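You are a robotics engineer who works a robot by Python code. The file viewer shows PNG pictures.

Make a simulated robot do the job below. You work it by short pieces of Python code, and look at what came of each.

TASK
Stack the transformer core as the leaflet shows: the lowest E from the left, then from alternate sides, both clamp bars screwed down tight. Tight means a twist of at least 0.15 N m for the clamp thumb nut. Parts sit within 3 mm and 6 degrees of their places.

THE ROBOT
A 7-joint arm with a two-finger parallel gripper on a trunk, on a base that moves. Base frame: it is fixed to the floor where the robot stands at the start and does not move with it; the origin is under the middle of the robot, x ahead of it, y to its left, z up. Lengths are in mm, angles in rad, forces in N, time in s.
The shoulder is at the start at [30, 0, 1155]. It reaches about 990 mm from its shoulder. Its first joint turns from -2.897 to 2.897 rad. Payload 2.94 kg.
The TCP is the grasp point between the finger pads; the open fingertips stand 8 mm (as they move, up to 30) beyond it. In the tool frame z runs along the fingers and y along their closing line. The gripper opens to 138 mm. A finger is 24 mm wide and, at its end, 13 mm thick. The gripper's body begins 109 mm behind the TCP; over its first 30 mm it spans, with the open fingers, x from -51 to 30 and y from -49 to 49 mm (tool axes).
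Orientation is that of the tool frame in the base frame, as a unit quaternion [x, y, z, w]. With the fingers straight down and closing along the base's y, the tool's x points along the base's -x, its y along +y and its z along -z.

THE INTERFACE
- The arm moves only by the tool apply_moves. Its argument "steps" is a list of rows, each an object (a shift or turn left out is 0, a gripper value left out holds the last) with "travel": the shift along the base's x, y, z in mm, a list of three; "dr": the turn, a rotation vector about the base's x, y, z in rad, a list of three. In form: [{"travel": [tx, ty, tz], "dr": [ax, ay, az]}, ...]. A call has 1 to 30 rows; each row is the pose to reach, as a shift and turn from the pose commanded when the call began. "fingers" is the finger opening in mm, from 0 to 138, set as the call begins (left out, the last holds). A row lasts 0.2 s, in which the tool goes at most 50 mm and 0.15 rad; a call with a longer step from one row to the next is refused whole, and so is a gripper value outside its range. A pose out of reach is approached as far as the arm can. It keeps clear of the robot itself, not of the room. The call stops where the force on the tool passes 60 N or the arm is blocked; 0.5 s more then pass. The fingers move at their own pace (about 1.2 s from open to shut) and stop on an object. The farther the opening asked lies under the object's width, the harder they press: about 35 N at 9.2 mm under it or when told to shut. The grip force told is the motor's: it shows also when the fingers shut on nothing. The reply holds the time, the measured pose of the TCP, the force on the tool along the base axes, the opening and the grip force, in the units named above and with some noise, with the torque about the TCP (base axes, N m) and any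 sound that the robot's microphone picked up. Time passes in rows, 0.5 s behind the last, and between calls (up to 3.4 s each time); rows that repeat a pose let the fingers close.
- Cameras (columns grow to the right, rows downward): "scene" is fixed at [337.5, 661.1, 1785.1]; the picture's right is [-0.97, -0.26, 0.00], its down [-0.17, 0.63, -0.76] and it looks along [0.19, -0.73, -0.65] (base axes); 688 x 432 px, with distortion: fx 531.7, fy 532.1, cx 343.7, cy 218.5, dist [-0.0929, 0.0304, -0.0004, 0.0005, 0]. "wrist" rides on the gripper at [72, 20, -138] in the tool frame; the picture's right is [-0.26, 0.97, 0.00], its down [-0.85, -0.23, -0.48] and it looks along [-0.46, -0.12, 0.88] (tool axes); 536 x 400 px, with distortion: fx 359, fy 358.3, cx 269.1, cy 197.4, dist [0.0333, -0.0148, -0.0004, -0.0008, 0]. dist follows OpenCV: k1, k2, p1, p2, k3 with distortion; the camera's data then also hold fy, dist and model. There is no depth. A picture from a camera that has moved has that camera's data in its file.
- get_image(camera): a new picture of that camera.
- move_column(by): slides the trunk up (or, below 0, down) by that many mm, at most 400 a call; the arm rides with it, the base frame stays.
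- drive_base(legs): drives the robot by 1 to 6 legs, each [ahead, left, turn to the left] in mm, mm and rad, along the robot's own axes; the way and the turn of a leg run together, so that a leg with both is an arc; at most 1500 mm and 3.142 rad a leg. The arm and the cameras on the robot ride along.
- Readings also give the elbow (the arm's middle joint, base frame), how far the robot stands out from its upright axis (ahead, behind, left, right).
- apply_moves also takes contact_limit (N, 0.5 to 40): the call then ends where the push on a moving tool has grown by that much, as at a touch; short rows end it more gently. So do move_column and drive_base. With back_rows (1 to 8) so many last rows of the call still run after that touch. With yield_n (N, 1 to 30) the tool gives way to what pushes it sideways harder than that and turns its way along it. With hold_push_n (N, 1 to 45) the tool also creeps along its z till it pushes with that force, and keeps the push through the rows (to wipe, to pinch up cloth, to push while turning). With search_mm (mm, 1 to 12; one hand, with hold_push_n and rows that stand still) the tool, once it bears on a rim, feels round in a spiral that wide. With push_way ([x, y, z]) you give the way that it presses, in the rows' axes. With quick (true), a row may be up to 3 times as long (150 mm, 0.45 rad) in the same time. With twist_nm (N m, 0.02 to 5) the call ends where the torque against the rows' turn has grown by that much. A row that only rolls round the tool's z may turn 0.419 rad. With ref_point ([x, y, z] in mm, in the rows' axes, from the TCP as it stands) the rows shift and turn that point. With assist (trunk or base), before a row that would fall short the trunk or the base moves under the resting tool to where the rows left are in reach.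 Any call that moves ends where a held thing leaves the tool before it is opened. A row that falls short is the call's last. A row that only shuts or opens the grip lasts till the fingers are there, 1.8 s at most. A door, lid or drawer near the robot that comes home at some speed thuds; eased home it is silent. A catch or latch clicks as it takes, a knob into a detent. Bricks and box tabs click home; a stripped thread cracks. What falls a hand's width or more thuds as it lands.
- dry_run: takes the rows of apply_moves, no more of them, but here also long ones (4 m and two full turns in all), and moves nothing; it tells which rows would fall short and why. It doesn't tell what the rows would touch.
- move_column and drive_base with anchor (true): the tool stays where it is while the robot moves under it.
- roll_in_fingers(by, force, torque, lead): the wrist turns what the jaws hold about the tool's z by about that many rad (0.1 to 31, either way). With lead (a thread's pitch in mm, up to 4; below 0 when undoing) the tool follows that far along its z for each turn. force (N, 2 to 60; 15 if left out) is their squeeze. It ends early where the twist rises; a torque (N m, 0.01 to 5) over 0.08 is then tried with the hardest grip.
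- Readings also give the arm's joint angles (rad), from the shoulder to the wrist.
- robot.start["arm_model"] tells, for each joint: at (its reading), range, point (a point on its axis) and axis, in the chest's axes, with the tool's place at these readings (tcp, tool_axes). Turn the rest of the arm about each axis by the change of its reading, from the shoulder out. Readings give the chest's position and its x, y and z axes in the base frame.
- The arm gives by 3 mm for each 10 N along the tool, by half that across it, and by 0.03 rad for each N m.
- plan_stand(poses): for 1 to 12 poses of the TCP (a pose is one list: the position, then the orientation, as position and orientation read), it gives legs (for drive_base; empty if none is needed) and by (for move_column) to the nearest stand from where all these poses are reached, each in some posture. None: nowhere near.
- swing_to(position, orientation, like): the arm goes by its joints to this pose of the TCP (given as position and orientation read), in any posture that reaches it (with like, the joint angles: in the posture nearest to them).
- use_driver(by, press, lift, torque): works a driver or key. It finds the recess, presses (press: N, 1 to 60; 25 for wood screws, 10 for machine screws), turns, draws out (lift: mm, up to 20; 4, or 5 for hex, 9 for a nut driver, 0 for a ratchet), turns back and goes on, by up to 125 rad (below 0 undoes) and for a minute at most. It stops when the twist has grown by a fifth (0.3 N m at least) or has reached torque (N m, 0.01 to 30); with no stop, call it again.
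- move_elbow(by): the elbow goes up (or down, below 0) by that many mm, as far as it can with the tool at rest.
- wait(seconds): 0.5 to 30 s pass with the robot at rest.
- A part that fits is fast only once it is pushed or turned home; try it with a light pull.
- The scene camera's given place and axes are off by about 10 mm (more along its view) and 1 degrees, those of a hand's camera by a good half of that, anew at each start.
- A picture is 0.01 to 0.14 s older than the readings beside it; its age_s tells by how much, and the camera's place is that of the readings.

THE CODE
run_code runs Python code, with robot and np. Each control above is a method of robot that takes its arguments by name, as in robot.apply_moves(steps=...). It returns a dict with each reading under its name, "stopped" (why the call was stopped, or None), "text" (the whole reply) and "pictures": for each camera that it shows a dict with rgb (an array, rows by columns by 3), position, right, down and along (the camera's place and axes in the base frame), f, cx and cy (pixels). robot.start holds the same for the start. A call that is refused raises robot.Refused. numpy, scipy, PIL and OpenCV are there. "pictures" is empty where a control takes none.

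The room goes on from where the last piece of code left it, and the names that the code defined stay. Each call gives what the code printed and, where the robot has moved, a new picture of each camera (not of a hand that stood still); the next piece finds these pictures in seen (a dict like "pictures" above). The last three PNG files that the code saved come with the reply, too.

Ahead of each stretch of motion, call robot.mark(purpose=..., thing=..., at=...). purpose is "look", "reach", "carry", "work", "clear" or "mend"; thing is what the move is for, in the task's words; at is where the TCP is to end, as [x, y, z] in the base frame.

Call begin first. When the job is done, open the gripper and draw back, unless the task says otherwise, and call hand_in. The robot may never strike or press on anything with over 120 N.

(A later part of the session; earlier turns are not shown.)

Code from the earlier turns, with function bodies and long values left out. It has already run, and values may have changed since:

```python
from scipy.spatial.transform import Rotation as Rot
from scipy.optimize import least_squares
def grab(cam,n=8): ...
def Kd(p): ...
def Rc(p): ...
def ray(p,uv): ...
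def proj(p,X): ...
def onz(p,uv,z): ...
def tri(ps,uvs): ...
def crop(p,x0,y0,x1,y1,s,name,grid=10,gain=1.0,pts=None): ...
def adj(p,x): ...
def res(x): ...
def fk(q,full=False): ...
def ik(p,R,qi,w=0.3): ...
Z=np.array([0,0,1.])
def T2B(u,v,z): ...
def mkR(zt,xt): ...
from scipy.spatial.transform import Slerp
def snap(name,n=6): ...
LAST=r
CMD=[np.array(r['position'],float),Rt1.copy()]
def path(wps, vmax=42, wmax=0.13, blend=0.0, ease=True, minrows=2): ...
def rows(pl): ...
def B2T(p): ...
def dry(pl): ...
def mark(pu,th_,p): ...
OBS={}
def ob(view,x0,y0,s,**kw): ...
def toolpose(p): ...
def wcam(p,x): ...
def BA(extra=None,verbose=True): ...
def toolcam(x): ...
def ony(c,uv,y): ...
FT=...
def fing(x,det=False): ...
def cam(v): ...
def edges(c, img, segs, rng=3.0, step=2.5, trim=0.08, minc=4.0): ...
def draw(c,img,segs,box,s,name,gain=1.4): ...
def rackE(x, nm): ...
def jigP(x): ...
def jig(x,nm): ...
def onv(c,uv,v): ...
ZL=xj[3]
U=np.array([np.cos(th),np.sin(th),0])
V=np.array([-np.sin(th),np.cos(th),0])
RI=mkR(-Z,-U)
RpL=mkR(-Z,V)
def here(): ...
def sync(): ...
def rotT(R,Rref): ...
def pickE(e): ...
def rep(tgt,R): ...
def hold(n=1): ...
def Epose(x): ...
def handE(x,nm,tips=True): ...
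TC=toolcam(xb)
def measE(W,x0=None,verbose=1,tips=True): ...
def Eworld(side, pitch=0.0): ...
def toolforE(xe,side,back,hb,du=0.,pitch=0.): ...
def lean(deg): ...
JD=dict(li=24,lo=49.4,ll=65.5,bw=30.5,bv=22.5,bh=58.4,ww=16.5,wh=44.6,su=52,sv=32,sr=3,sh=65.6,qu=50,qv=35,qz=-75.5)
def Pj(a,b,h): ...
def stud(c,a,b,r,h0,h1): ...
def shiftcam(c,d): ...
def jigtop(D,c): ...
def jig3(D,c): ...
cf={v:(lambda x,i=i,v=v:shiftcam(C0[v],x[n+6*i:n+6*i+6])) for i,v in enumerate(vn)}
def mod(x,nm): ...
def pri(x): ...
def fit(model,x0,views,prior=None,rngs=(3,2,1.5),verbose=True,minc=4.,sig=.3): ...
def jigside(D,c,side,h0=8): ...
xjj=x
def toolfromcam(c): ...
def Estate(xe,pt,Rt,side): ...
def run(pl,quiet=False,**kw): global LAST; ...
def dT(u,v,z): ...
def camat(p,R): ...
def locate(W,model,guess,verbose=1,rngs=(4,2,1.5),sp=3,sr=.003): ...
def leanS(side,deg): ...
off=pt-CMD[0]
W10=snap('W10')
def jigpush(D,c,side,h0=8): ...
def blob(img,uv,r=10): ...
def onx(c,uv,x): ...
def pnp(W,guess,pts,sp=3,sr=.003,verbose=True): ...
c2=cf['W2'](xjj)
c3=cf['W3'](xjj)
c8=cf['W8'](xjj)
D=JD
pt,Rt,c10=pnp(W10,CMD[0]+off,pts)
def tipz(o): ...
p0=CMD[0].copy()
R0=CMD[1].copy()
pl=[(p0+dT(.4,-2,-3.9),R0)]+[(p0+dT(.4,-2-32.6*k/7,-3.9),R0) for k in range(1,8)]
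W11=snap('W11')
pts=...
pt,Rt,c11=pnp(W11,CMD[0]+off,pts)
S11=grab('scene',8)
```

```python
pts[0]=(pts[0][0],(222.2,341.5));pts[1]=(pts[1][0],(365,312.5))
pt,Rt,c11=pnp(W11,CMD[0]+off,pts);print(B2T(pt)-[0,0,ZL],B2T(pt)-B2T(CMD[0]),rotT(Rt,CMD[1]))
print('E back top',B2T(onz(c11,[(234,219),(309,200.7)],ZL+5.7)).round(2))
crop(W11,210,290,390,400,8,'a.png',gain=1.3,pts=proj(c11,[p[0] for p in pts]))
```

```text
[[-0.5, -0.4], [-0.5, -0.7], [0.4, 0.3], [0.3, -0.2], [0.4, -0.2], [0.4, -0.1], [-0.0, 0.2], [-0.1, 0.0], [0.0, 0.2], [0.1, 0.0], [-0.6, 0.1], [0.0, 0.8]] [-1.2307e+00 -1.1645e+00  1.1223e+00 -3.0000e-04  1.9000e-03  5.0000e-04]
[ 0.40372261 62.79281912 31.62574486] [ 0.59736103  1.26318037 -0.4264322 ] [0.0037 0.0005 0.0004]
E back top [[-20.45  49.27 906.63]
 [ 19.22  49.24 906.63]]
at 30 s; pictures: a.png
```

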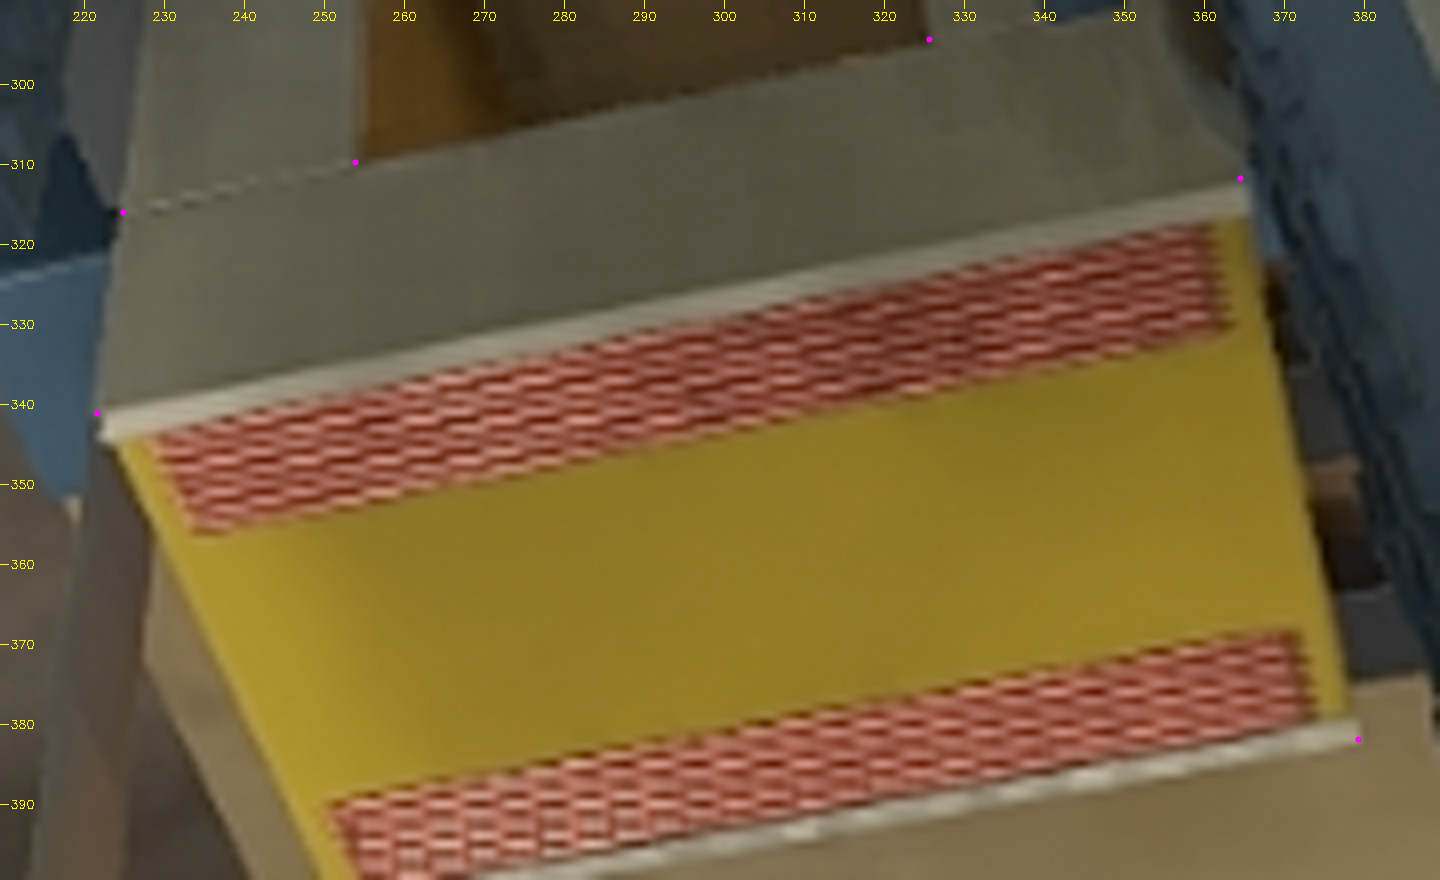

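```python
p0=CMD[0].copy();R0=CMD[1].copy()
pl=[(p0+dT(0,0,2),R0)]+[(p0+dT(0,-11*k/3,2),R0) for k in range(1,4)]
mark('work','E lamination 1',pl[-1][0]);run(pl,contact_limit=6);W12=snap('W12')
crop(W12,130,60,450,400,4,'a.png',gain=1.6)
```

```text
t 30.7 stop None cmd [-2.00e-01  5.05e+01  9.35e+02] read-cmd [-0.9 -0.9  0.3] F [-0.6 -0.2 -0.2] tq [0.02, 0.0, -0.02] open 39.4 0.2 q [-1.36, 0.8, -1.05, 1.94, 0.87, 0.95, 1.44]
at 31 s; pictures: scene, wrist, a.png
```

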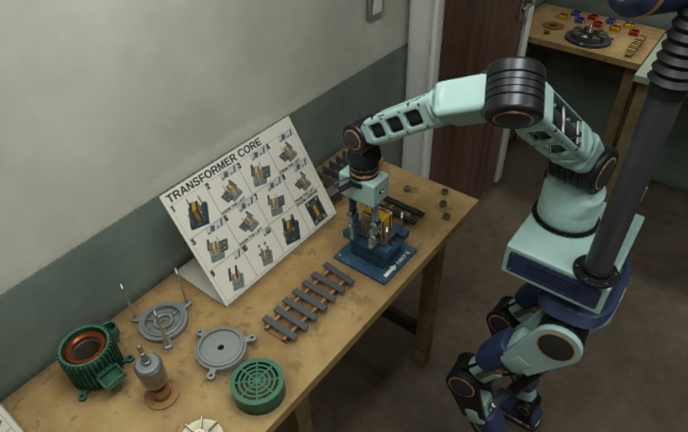

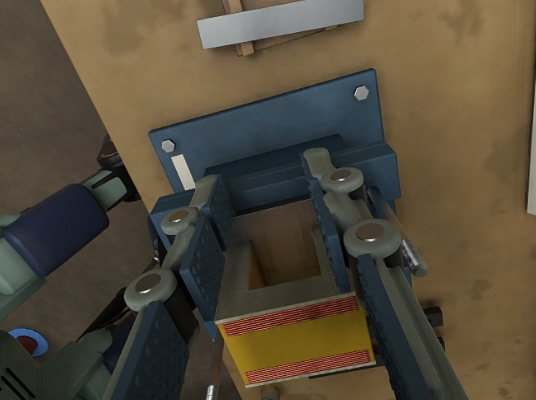

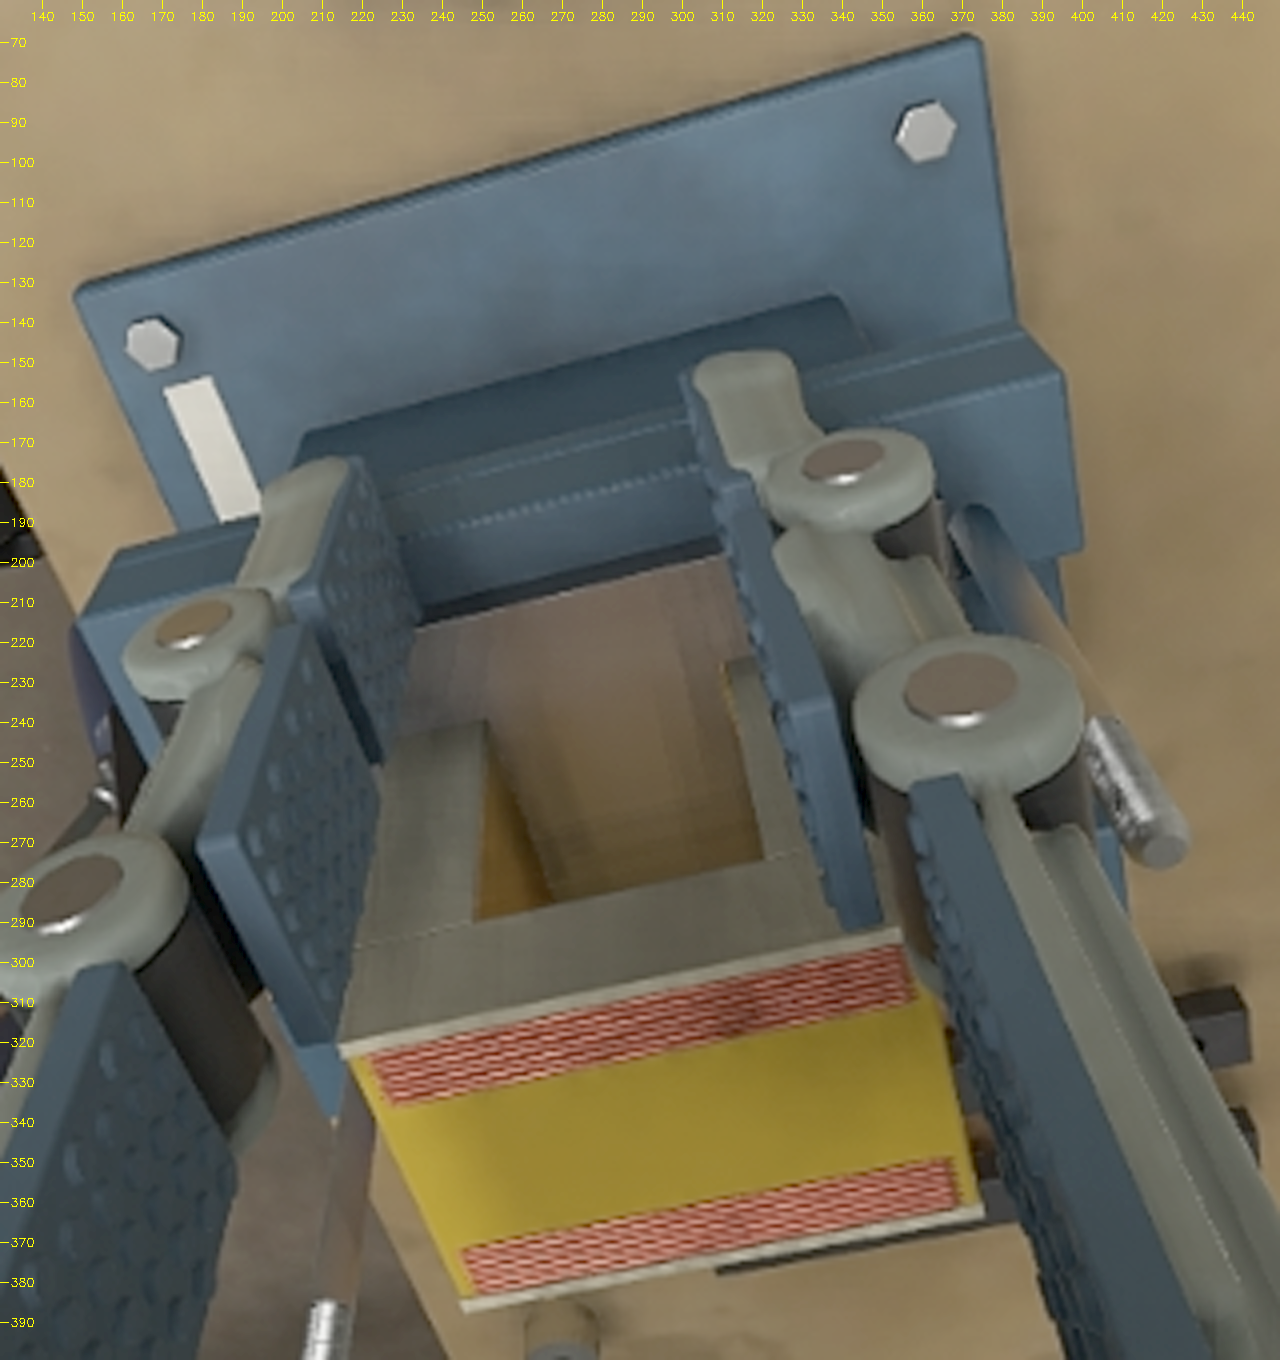

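```python
pts=[(Pj(-D['bw'],D['bv'],D['bh']),(214.2,320.6)),(Pj(D['bw'],D['bv'],D['bh']),(353.7,290.8)),(Pj(-D['bw'],D['bv'],D['wh']),(217.3,296)),(Pj(-D['ww'],D['bv'],D['wh']),(247,289.8)),(Pj(D['ww'],D['bv'],D['wh']),(320,274.4)),(Pj(D['bw'],-D['bv'],D['bh']),(375,363.5)),(Pj(-D['bw'],-D['bv'],D['bh']),(245,387.7)),
(Pj(-68,63,-73.7),(167.3,145.7)),(Pj(68,63,-73.7),(360.7,92.5)),(Pj(D['ll'],D['lo'],0),(395.3,152.3)),(Pj(D['ll'],24,0),(400.2,196.7)),(Pj(-D['ll'],D['lo'],0),(148.7,214.7)),(Pj(52,32,D['sh']),(420,271.7))]
pt,Rt,c12=pnp(W12,CMD[0]+off,pts);print(B2T(pt)-[0,0,ZL],B2T(pt)-B2T(CMD[0]),rotT(Rt,CMD[1]))
print('E back top',B2T(onz(c12,[(234,216.5),(309,198.3)],ZL+5.7)).round(2),'inner',B2T(onz(c12,[(228,244.5),(250.5,239.5),(310,225.5)],ZL+5.7)).round(2))
def flatbar(x,nm):
    # u,v,ztop,yaw,length,width
    c,s=np.cos(x[3]),np.sin(x[3]);P=lambda a,b:T2B(x[0]+c*a-s*b,x[1]+s*a+c*b,x[2]);l,w=x[4]/2,x[5]/2
    return [(P(-l,-w),P(l,-w)),(P(-l,w),P(l,w)),(P(-l,-w),P(-l,w),.15,.85),(P(l,-w),P(l,w),.15,.85)]
for nm,c,uv in [('W10',c10,[(216.7,75.7),(371,48),(371.3,75.7),(222.3,101)]),('W11',c11,[(202.7,40),(366,10),(367.5,40),(208,66)]),('W2',c2,[(426.7,70.7),(445.7,67.5)]),('W8',c8,[(174.5,33),(184,56),(375,12)])]:
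    print(nm,B2T(onz(c,uv,832.5)).round(1).tolist())
print(B2T(tri([c2,c11],[(426.7,70.7),(208,66)])[0]),B2T(tri([c8,c11],[(184,56),(208,66)])[0]))
```

```text
[[-1.1, -0.3], [4.5, -0.9], [-0.0, 0.3], [-0.4, 0.1], [-0.6, -0.3], [-0.8, 0.3], [0.5, -0.3], [0.3, 0.1], [0.1, -0.1], [-0.7, 0.4], [-0.3, -0.0], [-0.5, 0.1], [-1.3, 0.7]] [ 4.4600e-02 -5.5120e-01  1.1221e+00 -5.0000e-04  6.2000e-03 -3.3000e-03]
[ 0.81362629 52.46323834 33.7318133 ] [ 1.00726471  1.93359959 -0.32036376] [ 0.0043  0.0067 -0.0016]
E back top [[-20.35  39.2  906.63]
 [ 19.71  39.14 906.63]] inner [[-29.05  23.14 906.63]
 [-16.31  22.95 906.63]
 [ 16.64  22.98 906.63]]
W10 [[-19.0, 131.3, 832.5], [76.2, 121.4, 832.5], [74.3, 105.3, 832.5], [-20.8, 115.5, 832.5]]
W11 [[-18.9, 130.7, 832.5], [76.5, 120.4, 832.5], [75.1, 104.5, 832.5], [-20.9, 116.2, 832.5]]
W2 [[-20.7, 116.5, 832.5], [-19.0, 132.5, 832.5]]
W8 [[-19.6, 128.8, 832.5], [-21.8, 113.4, 832.5], [74.6, 103.4, 832.5]]
[-20.83918963 116.26784871 833.1221912 ] [-20.59722926 116.49984331 835.30359576]
at 31 s; pictures: none, as the robot has not moved
```

```python
def yawR(R,a): return Rot.from_rotvec(a*Z).as_matrix()@R
xi=fit(flatbar,[27.7,118,832.7,-.105,96,16],[('W11',c11,W11['f32']),('W12',c12,W12['f32'])],prior=lambda x:np.array([(x[4]-96)/.02]),verbose=2);print(xi.round(3).tolist())
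GI=46.5
def pickI(xi,tipdepth): return T2B(xi[0]+GI*np.cos(xi[3]),xi[1]+GI*np.sin(xi[3]),xi[2]-tipdepth+tipz(16)),yawR(RI,xi[3])
off=pt-CMD[0]
p,R=pickI(xi,-18);tgt=p-off
pl=path([(T2B(6,78,938),yawR(RpL,.3)),(T2B(55,108,925),yawR(RpL,1.2)),(tgt,R)],blend=1);print(len(pl));dry(pl)
mark('reach','I lamination 1',tgt);run(pl,fingers=24);W13=snap('W13')
crop(W13,0,0,536,400,3,'a.png',gain=1.4,grid=20)
```

```text
W11 124 med|r| 0.1 {0: -0.01, 1: -0.02, 2: 0.07, 3: 0.27}
W12 96 med|r| 0.1 {0: 0.01, 1: 0.05, 2: -0.02, 3: -0.08}
[27.63, 118.435, 832.938, -0.105, 96.0, 15.599]
13
every row is in reach
t 33.8 stop None cmd [ 72.9 111.6 877.9] read-cmd [-2.5 -1.7  1.5] F [ 0.7 -1.1 -1. ] tq [-0.04, -0.02, 0.02] open 23.4 0.1 q [-1.02, 0.91, -0.64, 1.57, 0.65, 0.89, 0.25]
at 34 s; pictures: scene, wrist, a.png
```

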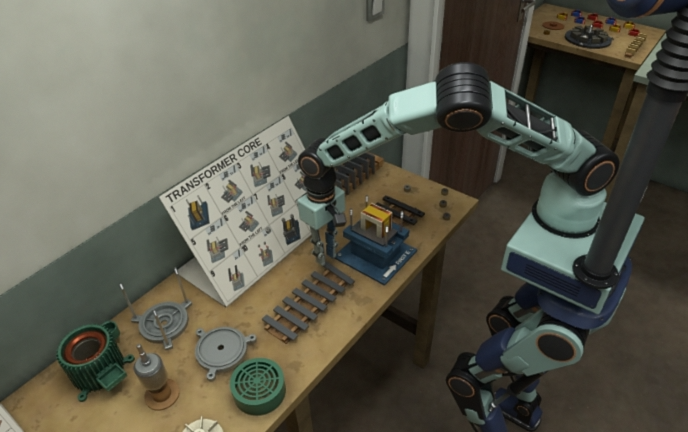

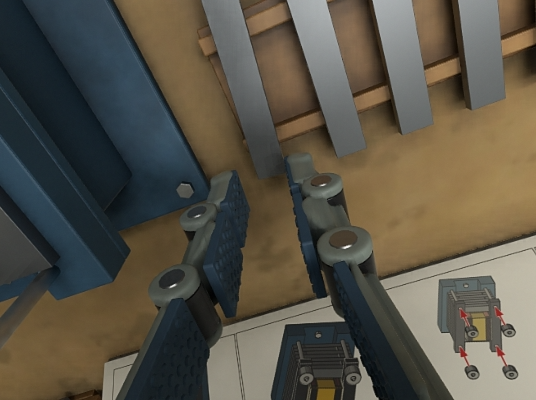

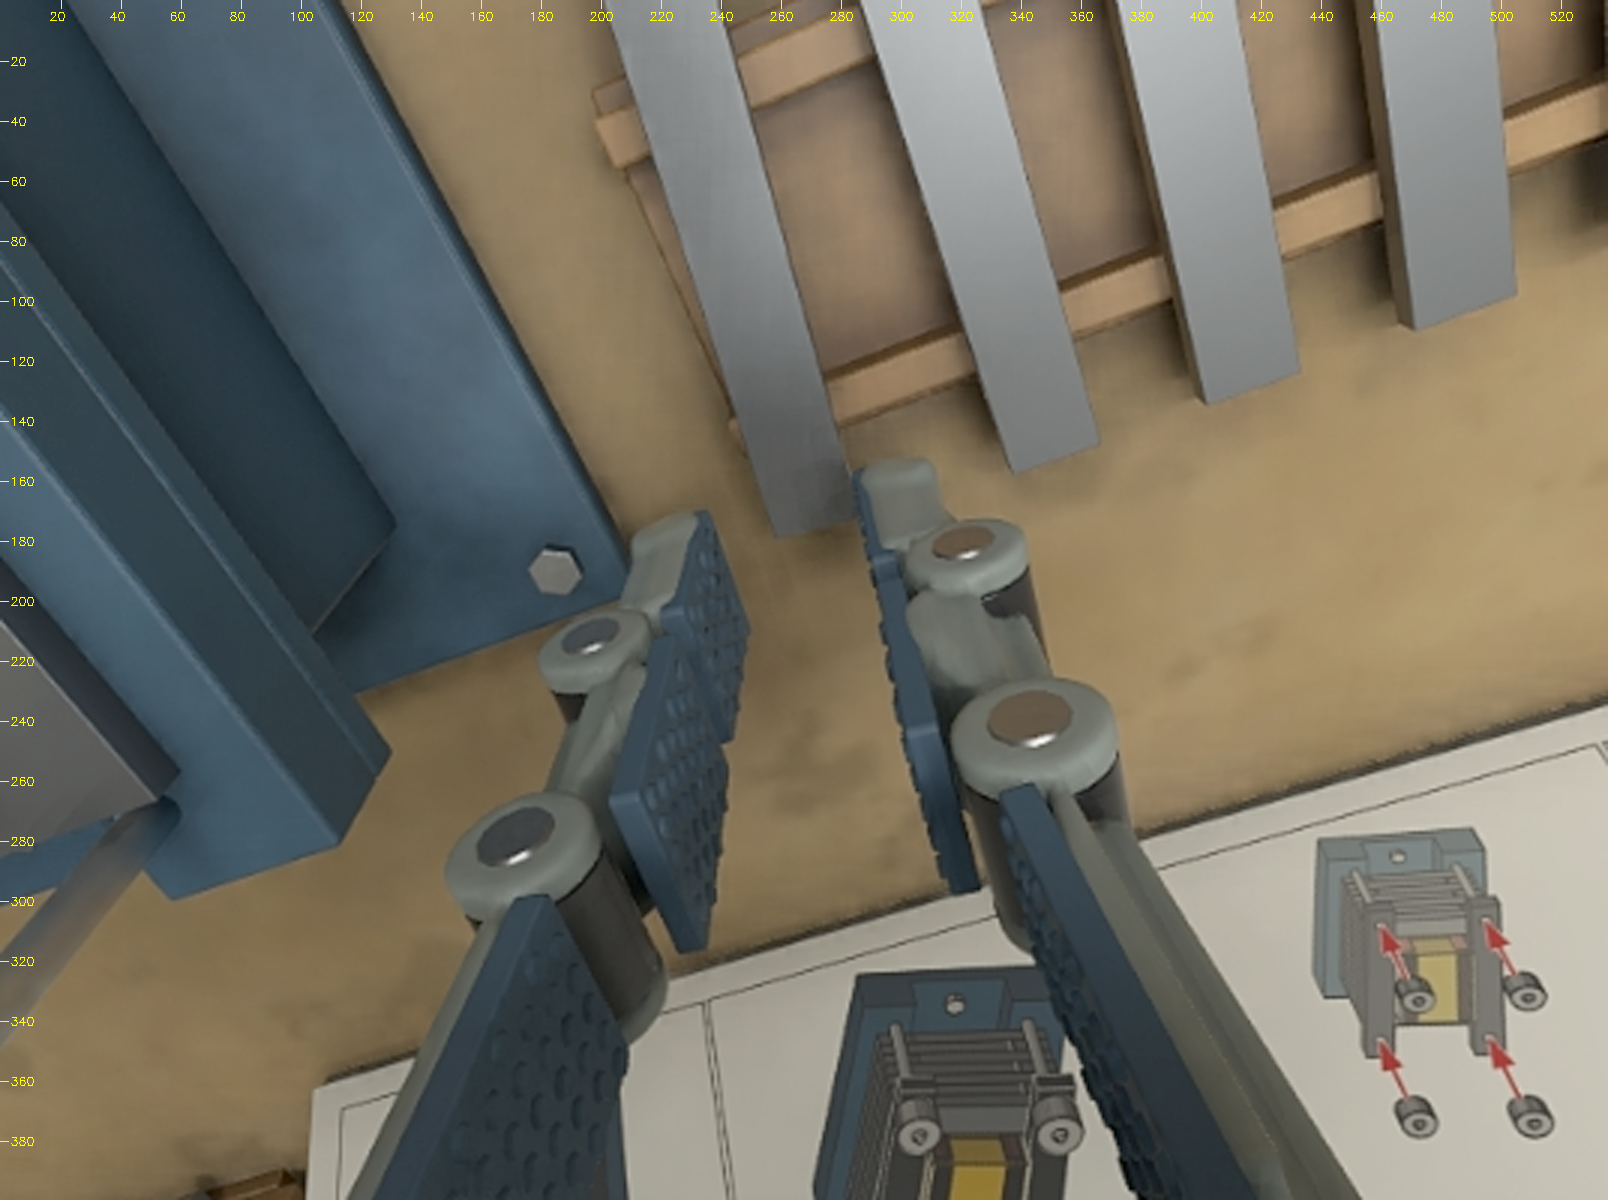

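```python
def locate2(W,guess,segs,pts,verbose=1,rngs=(3,2,1.5),sp=3,sr=.003,extra0=(),eprior=None):
    c=camat(guess,toolpose(W)[1]);cfn=lambda x:shiftcam(c,x[:6])
    X=np.array([p[0] for p in pts]).reshape(-1,3);uv=np.array([p[1] for p in pts]).reshape(-1,2)
    def pr(x):
        r=[x[:3]/sp,x[3:6]/sr]
        if len(pts): r.append((proj(cfn(x),X)-uv).ravel()/.3)
        if eprior: r.append(eprior(x[6:]))
        return np.concatenate(r)
    x=np.r_[np.zeros(6),extra0]
    if len(pts): x[:6]=least_squares(lambda y:pr(np.r_[y,extra0]),np.zeros(6),x_scale='jac').x
    c1=cfn(x)
    x=fit(lambda x,nm:segs(c1,x[6:]),x,[('loc',cfn,W['f32'])],prior=pr,rngs=rngs,verbose=verbose,minc=3)
    if verbose and len(pts): print('pts',(proj(cfn(x),X)-uv).round(1).tolist())
    pt,Rt=toolfromcam(cfn(x))
    if verbose: print('tool',(B2T(pt)).round(2),'off',(B2T(pt)-B2T(CMD[0])).round(2),'rot',rotT(Rt,CMD[1]),'vs reading',(B2T(pt)-B2T(toolpose(W)[0])).round(2),x[3:6].round(4))
    return pt,Rt,cfn(x),x[6:]
pts=[(Pj(65.7,49.5,0),(112.7,281.3)),(Pj(65.7,24,0),(57.5,299.7)),(Pj(68,63,-73.7),(184.7,189.7)),(Pj(49.3,39.5,-75.9),(131.3,174.7))]
sg=lambda c,e:flatbar(np.r_[e[:2],832.9,e[2],96,e[3]],0)[:2]+[flatbar(np.r_[e[:2],832.9,e[2],96,e[3]],0)[3][:2]+(.1,.8),(Pj(20,49.5,0),Pj(65.7,49.5,0)),(Pj(65.7,24,0),Pj(65.7,49.5,0)),(Pj(-20,39.5,-75.9),Pj(49.3,39.5,-75.9))]
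pt,Rt,c13,e=locate2(W13,toolpose(W13)[0]+dT(1,2.5,-1),sg,pts,2,extra0=[xi[0],xi[1],xi[3],15.8],eprior=lambda e:np.r_[(e[:2]-xi[:2])/.5,(e[2]-xi[3])/.004]);print(e)
draw(c13,W13['rgb'],sg(c13,e),(0,0,330,320),4,'a.png')
print('E corner top',onv(c13,(53,266),39.15).round(2),'bottom',onv(c13,(60,256.7),39.15).round(2))
IB={}
for k,g in enumerate([(27.6,118.4,-.105),(31,156,0),(32,190,0),(32,224,0)]):
    uv=[[(257,178),(285.5,172)],[(338,157.3),(366.3,147.3)],[(402,134.7),(433,124)],[(471.7,110),(505,98.3)]][k];P=B2T(onz(c13,uv,832.9));m=P.mean(0);a=np.arctan2(P[0,0]-P[1,0],P[1,1]-P[0,1])
    if k==0: IB[0]=np.r_[e[:2],832.9,e[2]];continue
    x=fit(lambda x,nm:[s for i,s in enumerate(flatbar(np.r_[x[:2],832.9,x[2],96,x[3]],0)) if i!=2],[m[0]-48*np.cos(a),m[1]-48*np.sin(a),a,16],[('I',c13,W13['f32'])],rngs=(5,2,1.5));IB[k]=np.r_[x[:2],832.9,x[2]];print(x.round(3))
```

```text
loc 251 med|r| 0.1 {0: -0.01, 1: -0.0, 2: -0.05, 3: 0.08, 4: -0.13, 5: 0.07}
pts [[0.7, -0.2], [-0.1, 0.1], [-0.0, 0.3], [0.8, -0.5]]
tool [ 71.78 111.01 877.74] off [-1.08 -0.61 -0.16] rot [0.0009 0.0068 0.0048] vs reading [ 0.38  0.83 -0.53] [0.0005 0.0008 0.0023]
[ 2.78438268e+01  1.18199030e+02 -1.02472772e-01  1.56037044e+01]
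E corner top [[ 47.82  39.15 907.52]] bottom [[ 47.62  39.15 902.38]]
I 125 med|r| 0.08 
[3.02610e+01 1.56812e+02 2.00000e-03 1.57330e+01]
I 107 med|r| 0.07 
[3.03350e+01 1.91184e+02 4.00000e-03 1.57660e+01]
I 88 med|r| 0.08 
[3.05760e+01 2.25677e+02 4.00000e-03 1.58990e+01]
at 34 s; pictures: a.png
```

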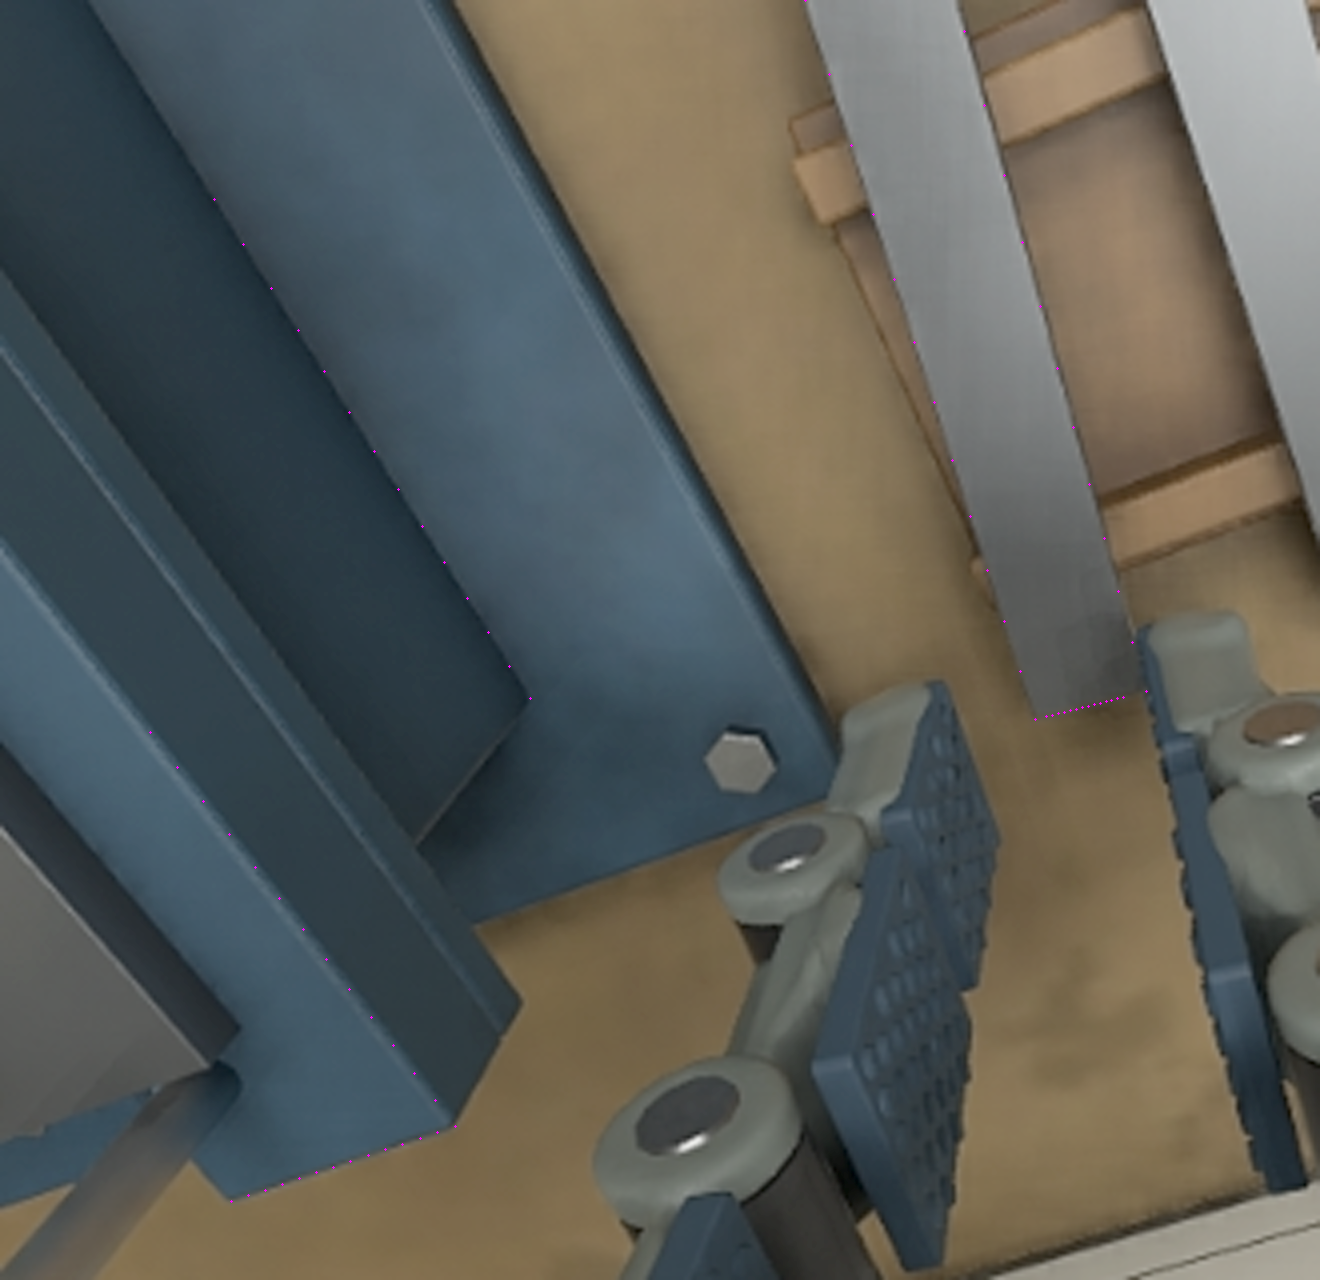

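```python
GI=47.
def relmove(ptrue,Rtrue,pgoal,Rgoal): return CMD[0]+(pgoal-ptrue),Rgoal@Rtrue.T@CMD[1]
p,R=pickI(IB[0],1.0);tgt,Rg=relmove(pt,Rt,p,R);print(B2T(p))
mid=(tgt+Z*9,Rg)
mark('reach','I lamination 1',tgt);run([mid,(tgt+Z*3,Rg),(tgt,Rg)],contact_limit=5);W14=snap('W14')
pts=[]
sg=lambda c,e:flatbar(np.r_[IB[0],96,15.7],0)[:2]+[flatbar(np.r_[IB[0],96,15.7],0)[3][:2]+(.15,.7)]+[s for k in(1,2,3) for i,s in enumerate(flatbar(np.r_[IB[k],96,15.8],0)) if i!=2]+[(Pj(20,49.5,0),Pj(65.7,49.5,0)),(Pj(65.7,24,0),Pj(65.7,49.5,0))]
pt,Rt,c14,e=locate2(W14,toolpose(W14)[0]+dT(.4,.8,-.5),sg,pts,2)
print('miss',(B2T(pt)-B2T(p)).round(2),rotT(Rt,R))
draw(c14,W14['rgb'],sg(c14,e),(0,0,536,340),3,'a.png')
```

```text
[ 74.59727695 113.39123467 858.54578638]
t 35.0 stop None cmd [ 75.7 114.  858.7] read-cmd [-0.3 -1.4  0.6] F [ 0.3 -0.4 -0.1] tq [-0.03, -0.04, -0.04] open 23.4 0.0 q [-1.02, 0.96, -0.64, 1.57, 0.69, 0.85, 0.23]
loc 565 med|r| 0.13 {0: 0.03, 1: -0.12, 2: 0.01, 3: 0.07, 4: -0.02, 5: -0.05, 6: 0.08, 7: 0.02, 8: -0.36, 9: -0.14, 10: 0.11, 11: 0.14, 12: 0.24, 13: 0.01}
tool [ 74.29 113.52 858.27] off [-1.39 -0.49 -0.43] rot [-0.001  -0.0004  0.0048] vs reading [-0.81  0.8  -0.68] [-0.0014 -0.0009  0.0026]
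miss [-0.31  0.13 -0.27] [-0.0019 -0.0072  0.0001]
at 35 s; pictures: scene, wrist, a.png
```

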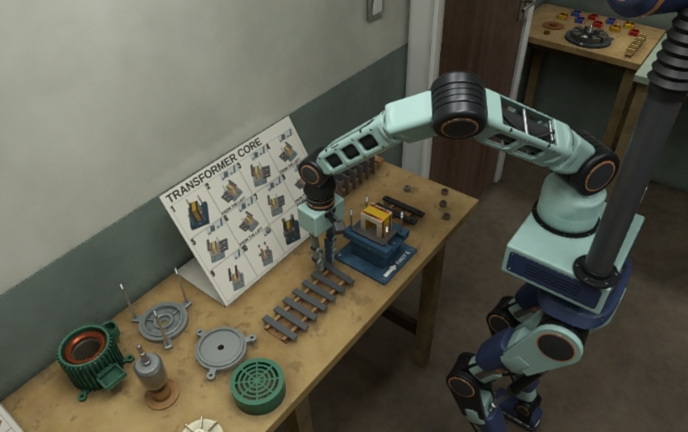

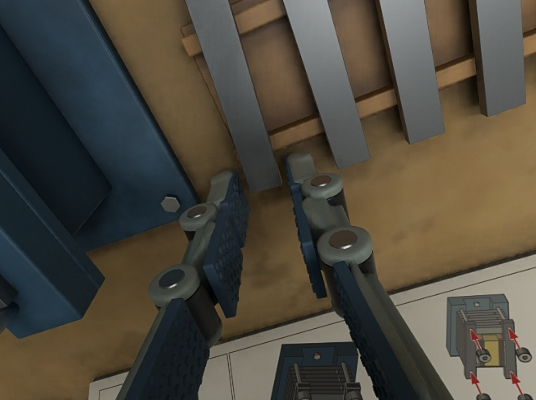

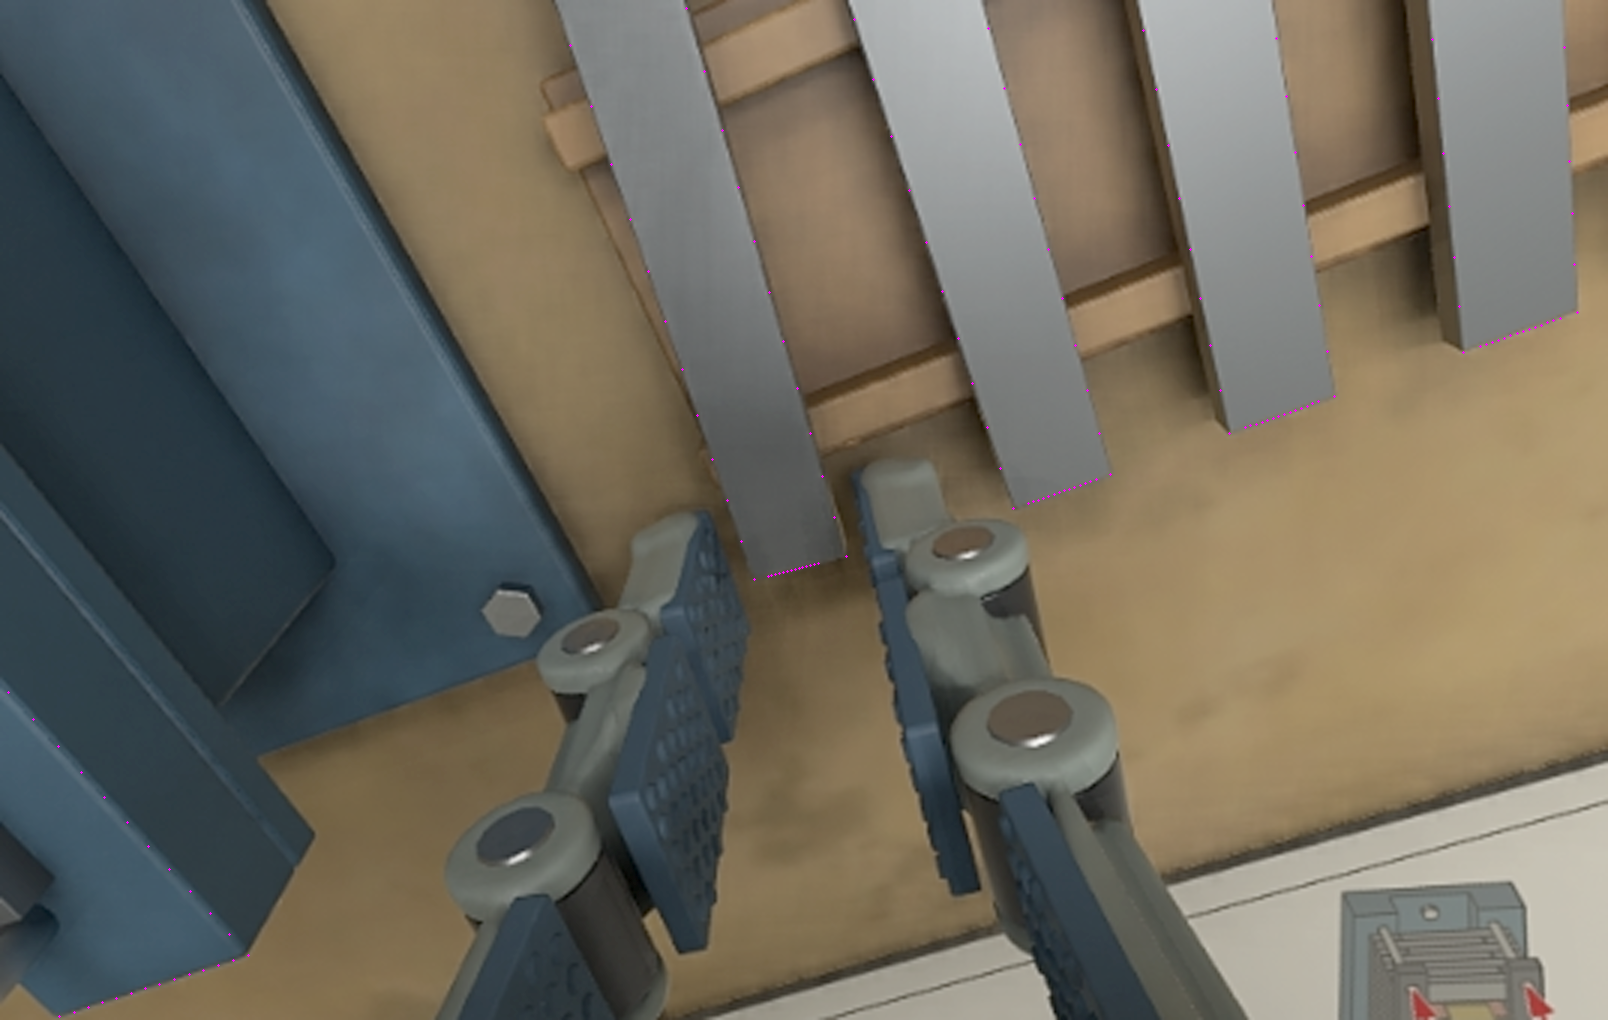

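```python
def Iin(pt,Rt,xi): # pose of the I's top centre in the tool frame
    return Rt.T@(T2B(*xi[:3])-pt),Rt.T@np.c_[yawR(np.eye(3),xi[3])@U,yawR(np.eye(3),xi[3])@V,Z]
oI,RIt=Iin(pt,Rt,IB[0]);print(oI.round(2),RIt.round(3))
mark('carry','I lamination 1',T2B(47,-33,938))
run(hold(1),fingers=6);W15=snap('W15',4)
crop(W15,190,110,350,260,8,'a.png',gain=1.6)
if LAST['opening']>12:
    run(path([(CMD[0]+20*Z,CMD[1])],vmax=10));W16=snap('W16')
    crop(W16,140,0,400,260,5,'b.png',gain=1.4)
```

```text
[46.87 -0.06 25.03] [[-1.    -0.    -0.007]
 [-0.     1.    -0.001]
 [ 0.007 -0.001 -1.   ]]
t 35.8 stop None cmd [ 75.7 114.  858.7] read-cmd [-0.3 -1.4  0.6] F [-0.1 -0.  -0.3] tq [0.02, 0.02, 0.01] open 15.8 33.1 q [-1.02, 0.96, -0.64, 1.56, 0.69, 0.86, 0.23]
['mean force: [-0.06, -0.23, 0.16]']
t 36.9 stop None cmd [ 75.7 114.  878.7] read-cmd [-1.4 -2.7  0.5] F [ 0.   0.8 -0.3] tq [-0.02, -0.01, -0.02] open 15.8 33.1 q [-1.03, 0.92, -0.65, 1.57, 0.67, 0.88, 0.24]
at 37 s; pictures: scene, wrist, a.png, b.png
```

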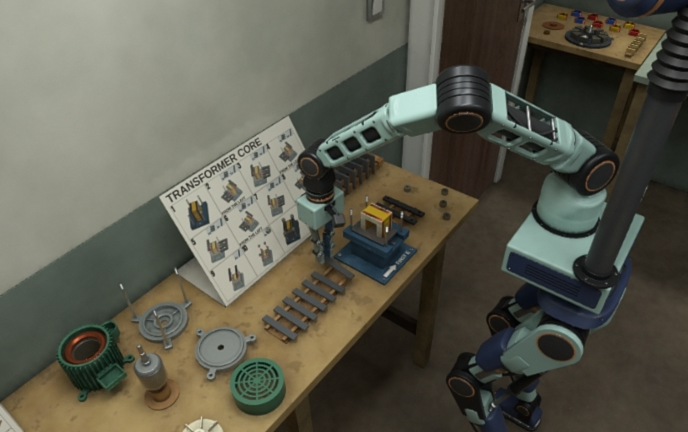

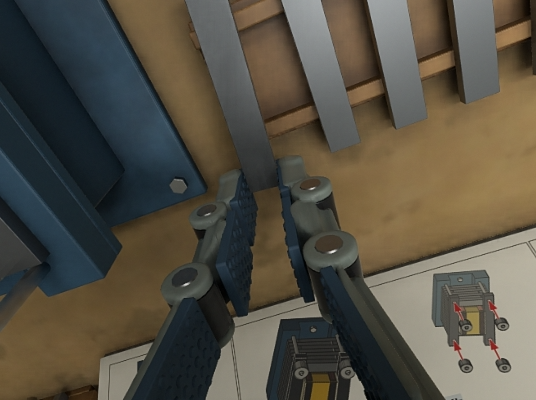

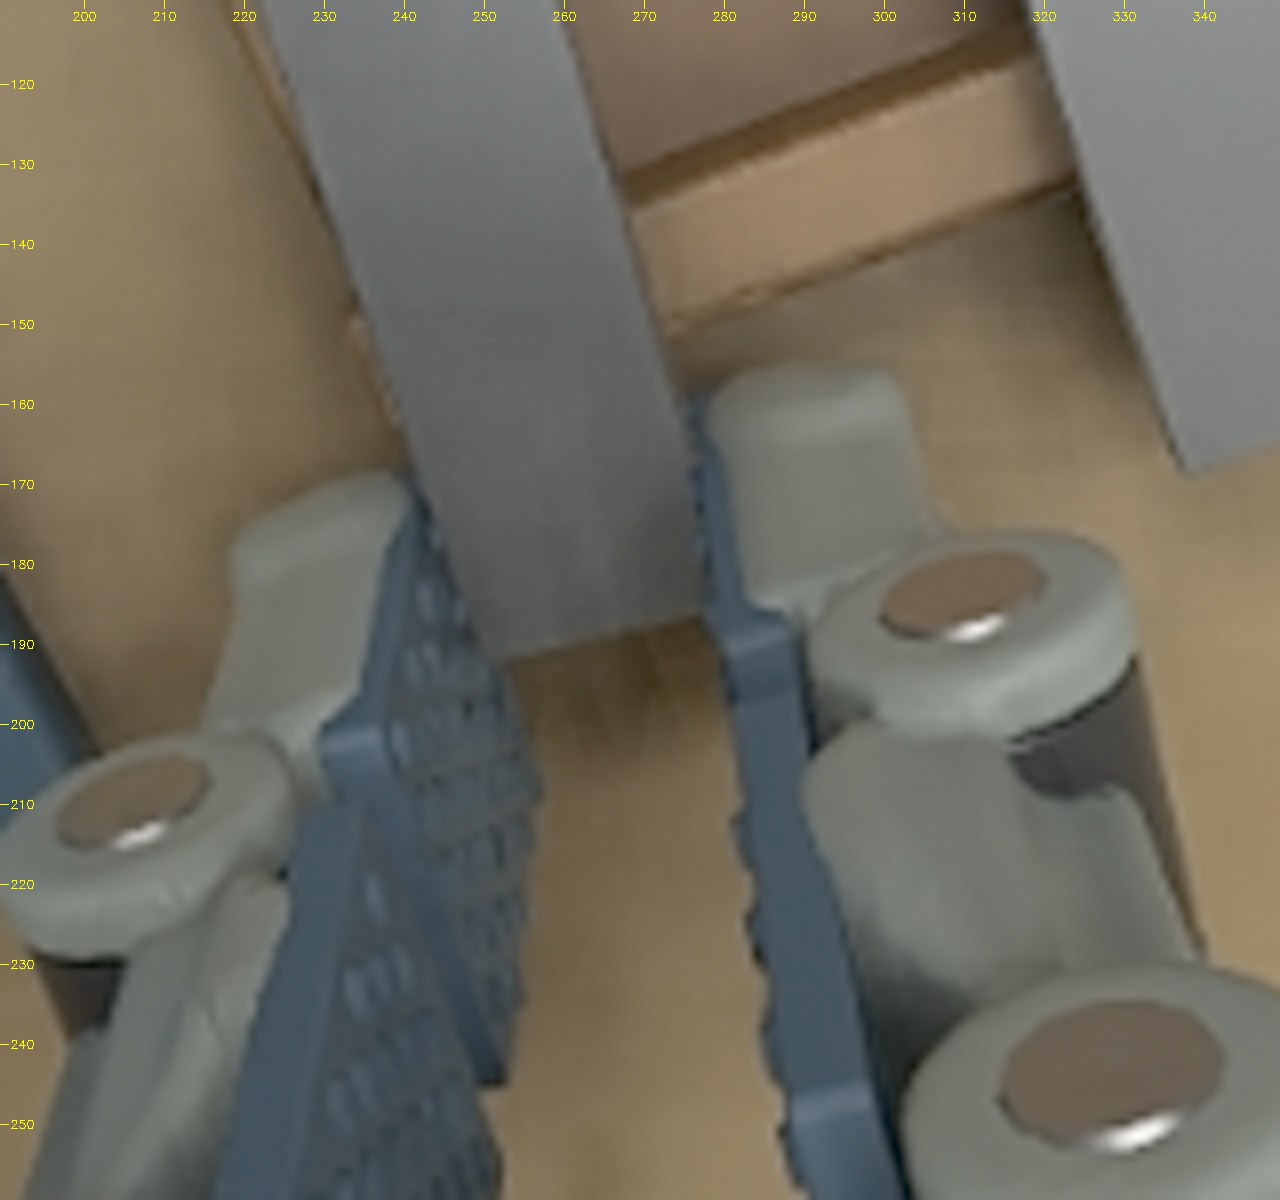

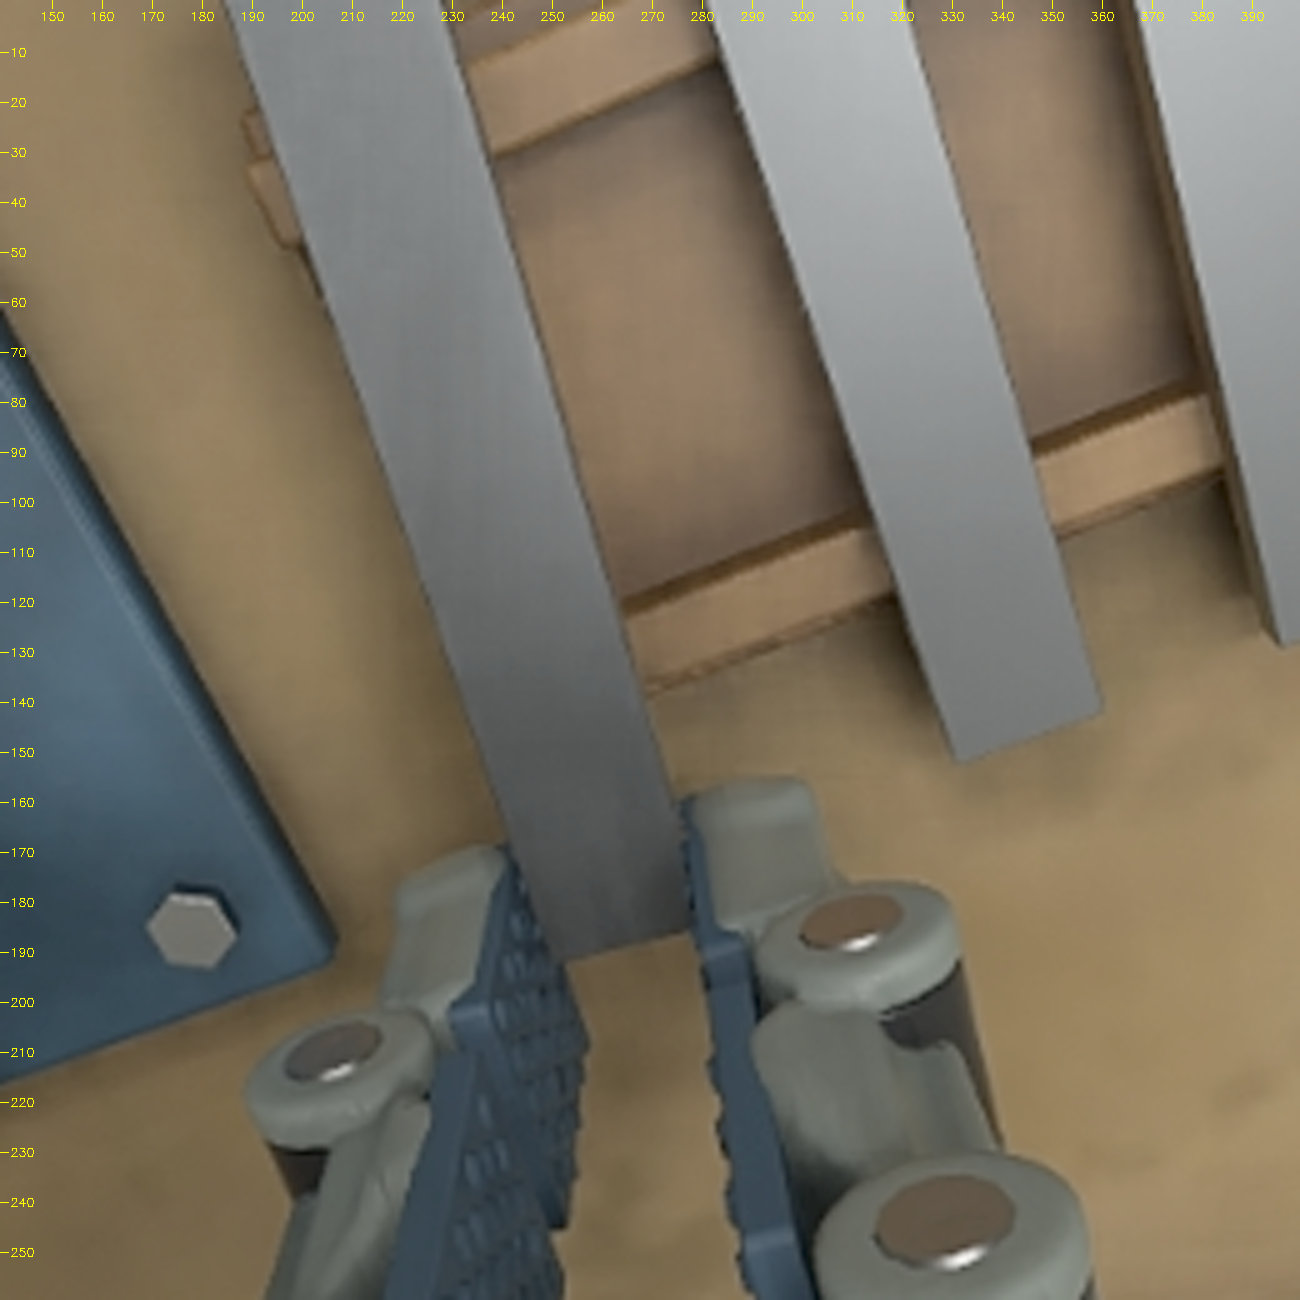

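```python
def handI(x,nm):
    # x: end-x,y,ztop,yaw,pitch ; far end at x[0], body along +x
    R=Rot.from_rotvec([0,x[4],x[3]]).as_matrix();P=lambda a,b:np.array(x[:3])+R@np.array([a,b,0]);w=7.85
    return [(P(0,-w),P(96,-w),.15,.9),(P(0,w),P(96,w),.15,.9),(P(0,-w),P(0,w),.15,.8)]
def measI(W,z=25.3,verbose=1):
    return fit(handI,[-1.1,0,z,0,0],[('I',TC,W['f32'])],prior=lambda x:np.r_[(x[2]-z)/.02,x[4]/.02,x[3]/.02],verbose=verbose,minc=3)
print(measI(W14).round(4),measI(W15).round(4),measI(W16).round(4))
off=pt-(CMD[0]-20*Z)
tgt=T2B(47,-33.3,1004)-off
Rg=RI@(Rt.T@CMD[1])
pl=path([(T2B(70,108,950),CMD[1]),(T2B(58,75,1008),Slerp([0,1],Rot.from_matrix([CMD[1],Rg]))(.5).as_matrix()),(T2B(49,0,1016),Rg),(tgt,Rg)],blend=1)
print([B2T(p).round().tolist() for p,_ in pl])
mark('carry','I lamination 1',tgt);run(pl);W17=snap('W17')
crop(W17,0,0,536,400,3,'a.png',gain=1.4,grid=20)
```

```text
I 140 med|r| 0.09 
I 141 med|r| 0.13 
I 141 med|r| 0.09 
[-1.09780e+00 -1.14000e-01  2.53002e+01 -9.00000e-04 -5.30000e-03] [-1.01090e+00 -4.26500e-01  2.53002e+01  2.60000e-03 -4.40000e-03] [-8.98300e-01 -3.32200e-01  2.53003e+01  7.00000e-04 -5.20000e-03]
[[75.0, 113.0, 899.0], [72.0, 110.0, 933.0], [67.0, 102.0, 971.0], [60.0, 81.0, 1005.0], [53.0, 49.0, 1013.0], [49.0, 8.0, 1016.0], [48.0, -20.0, 1011.0], [48.0, -33.0, 1004.0]]
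t 39.0 stop None cmd [  48.4  -32.8 1004.4] read-cmd [ 0.8 -1.6  0.5] F [-0.1 -0.  -0.3] tq [-0.04, -0.01, 0.03] open 15.8 33.3 q [-0.99, 0.52, -0.81, 1.86, 0.45, 0.96, -0.01]
at 39 s; pictures: scene, wrist, a.png
```

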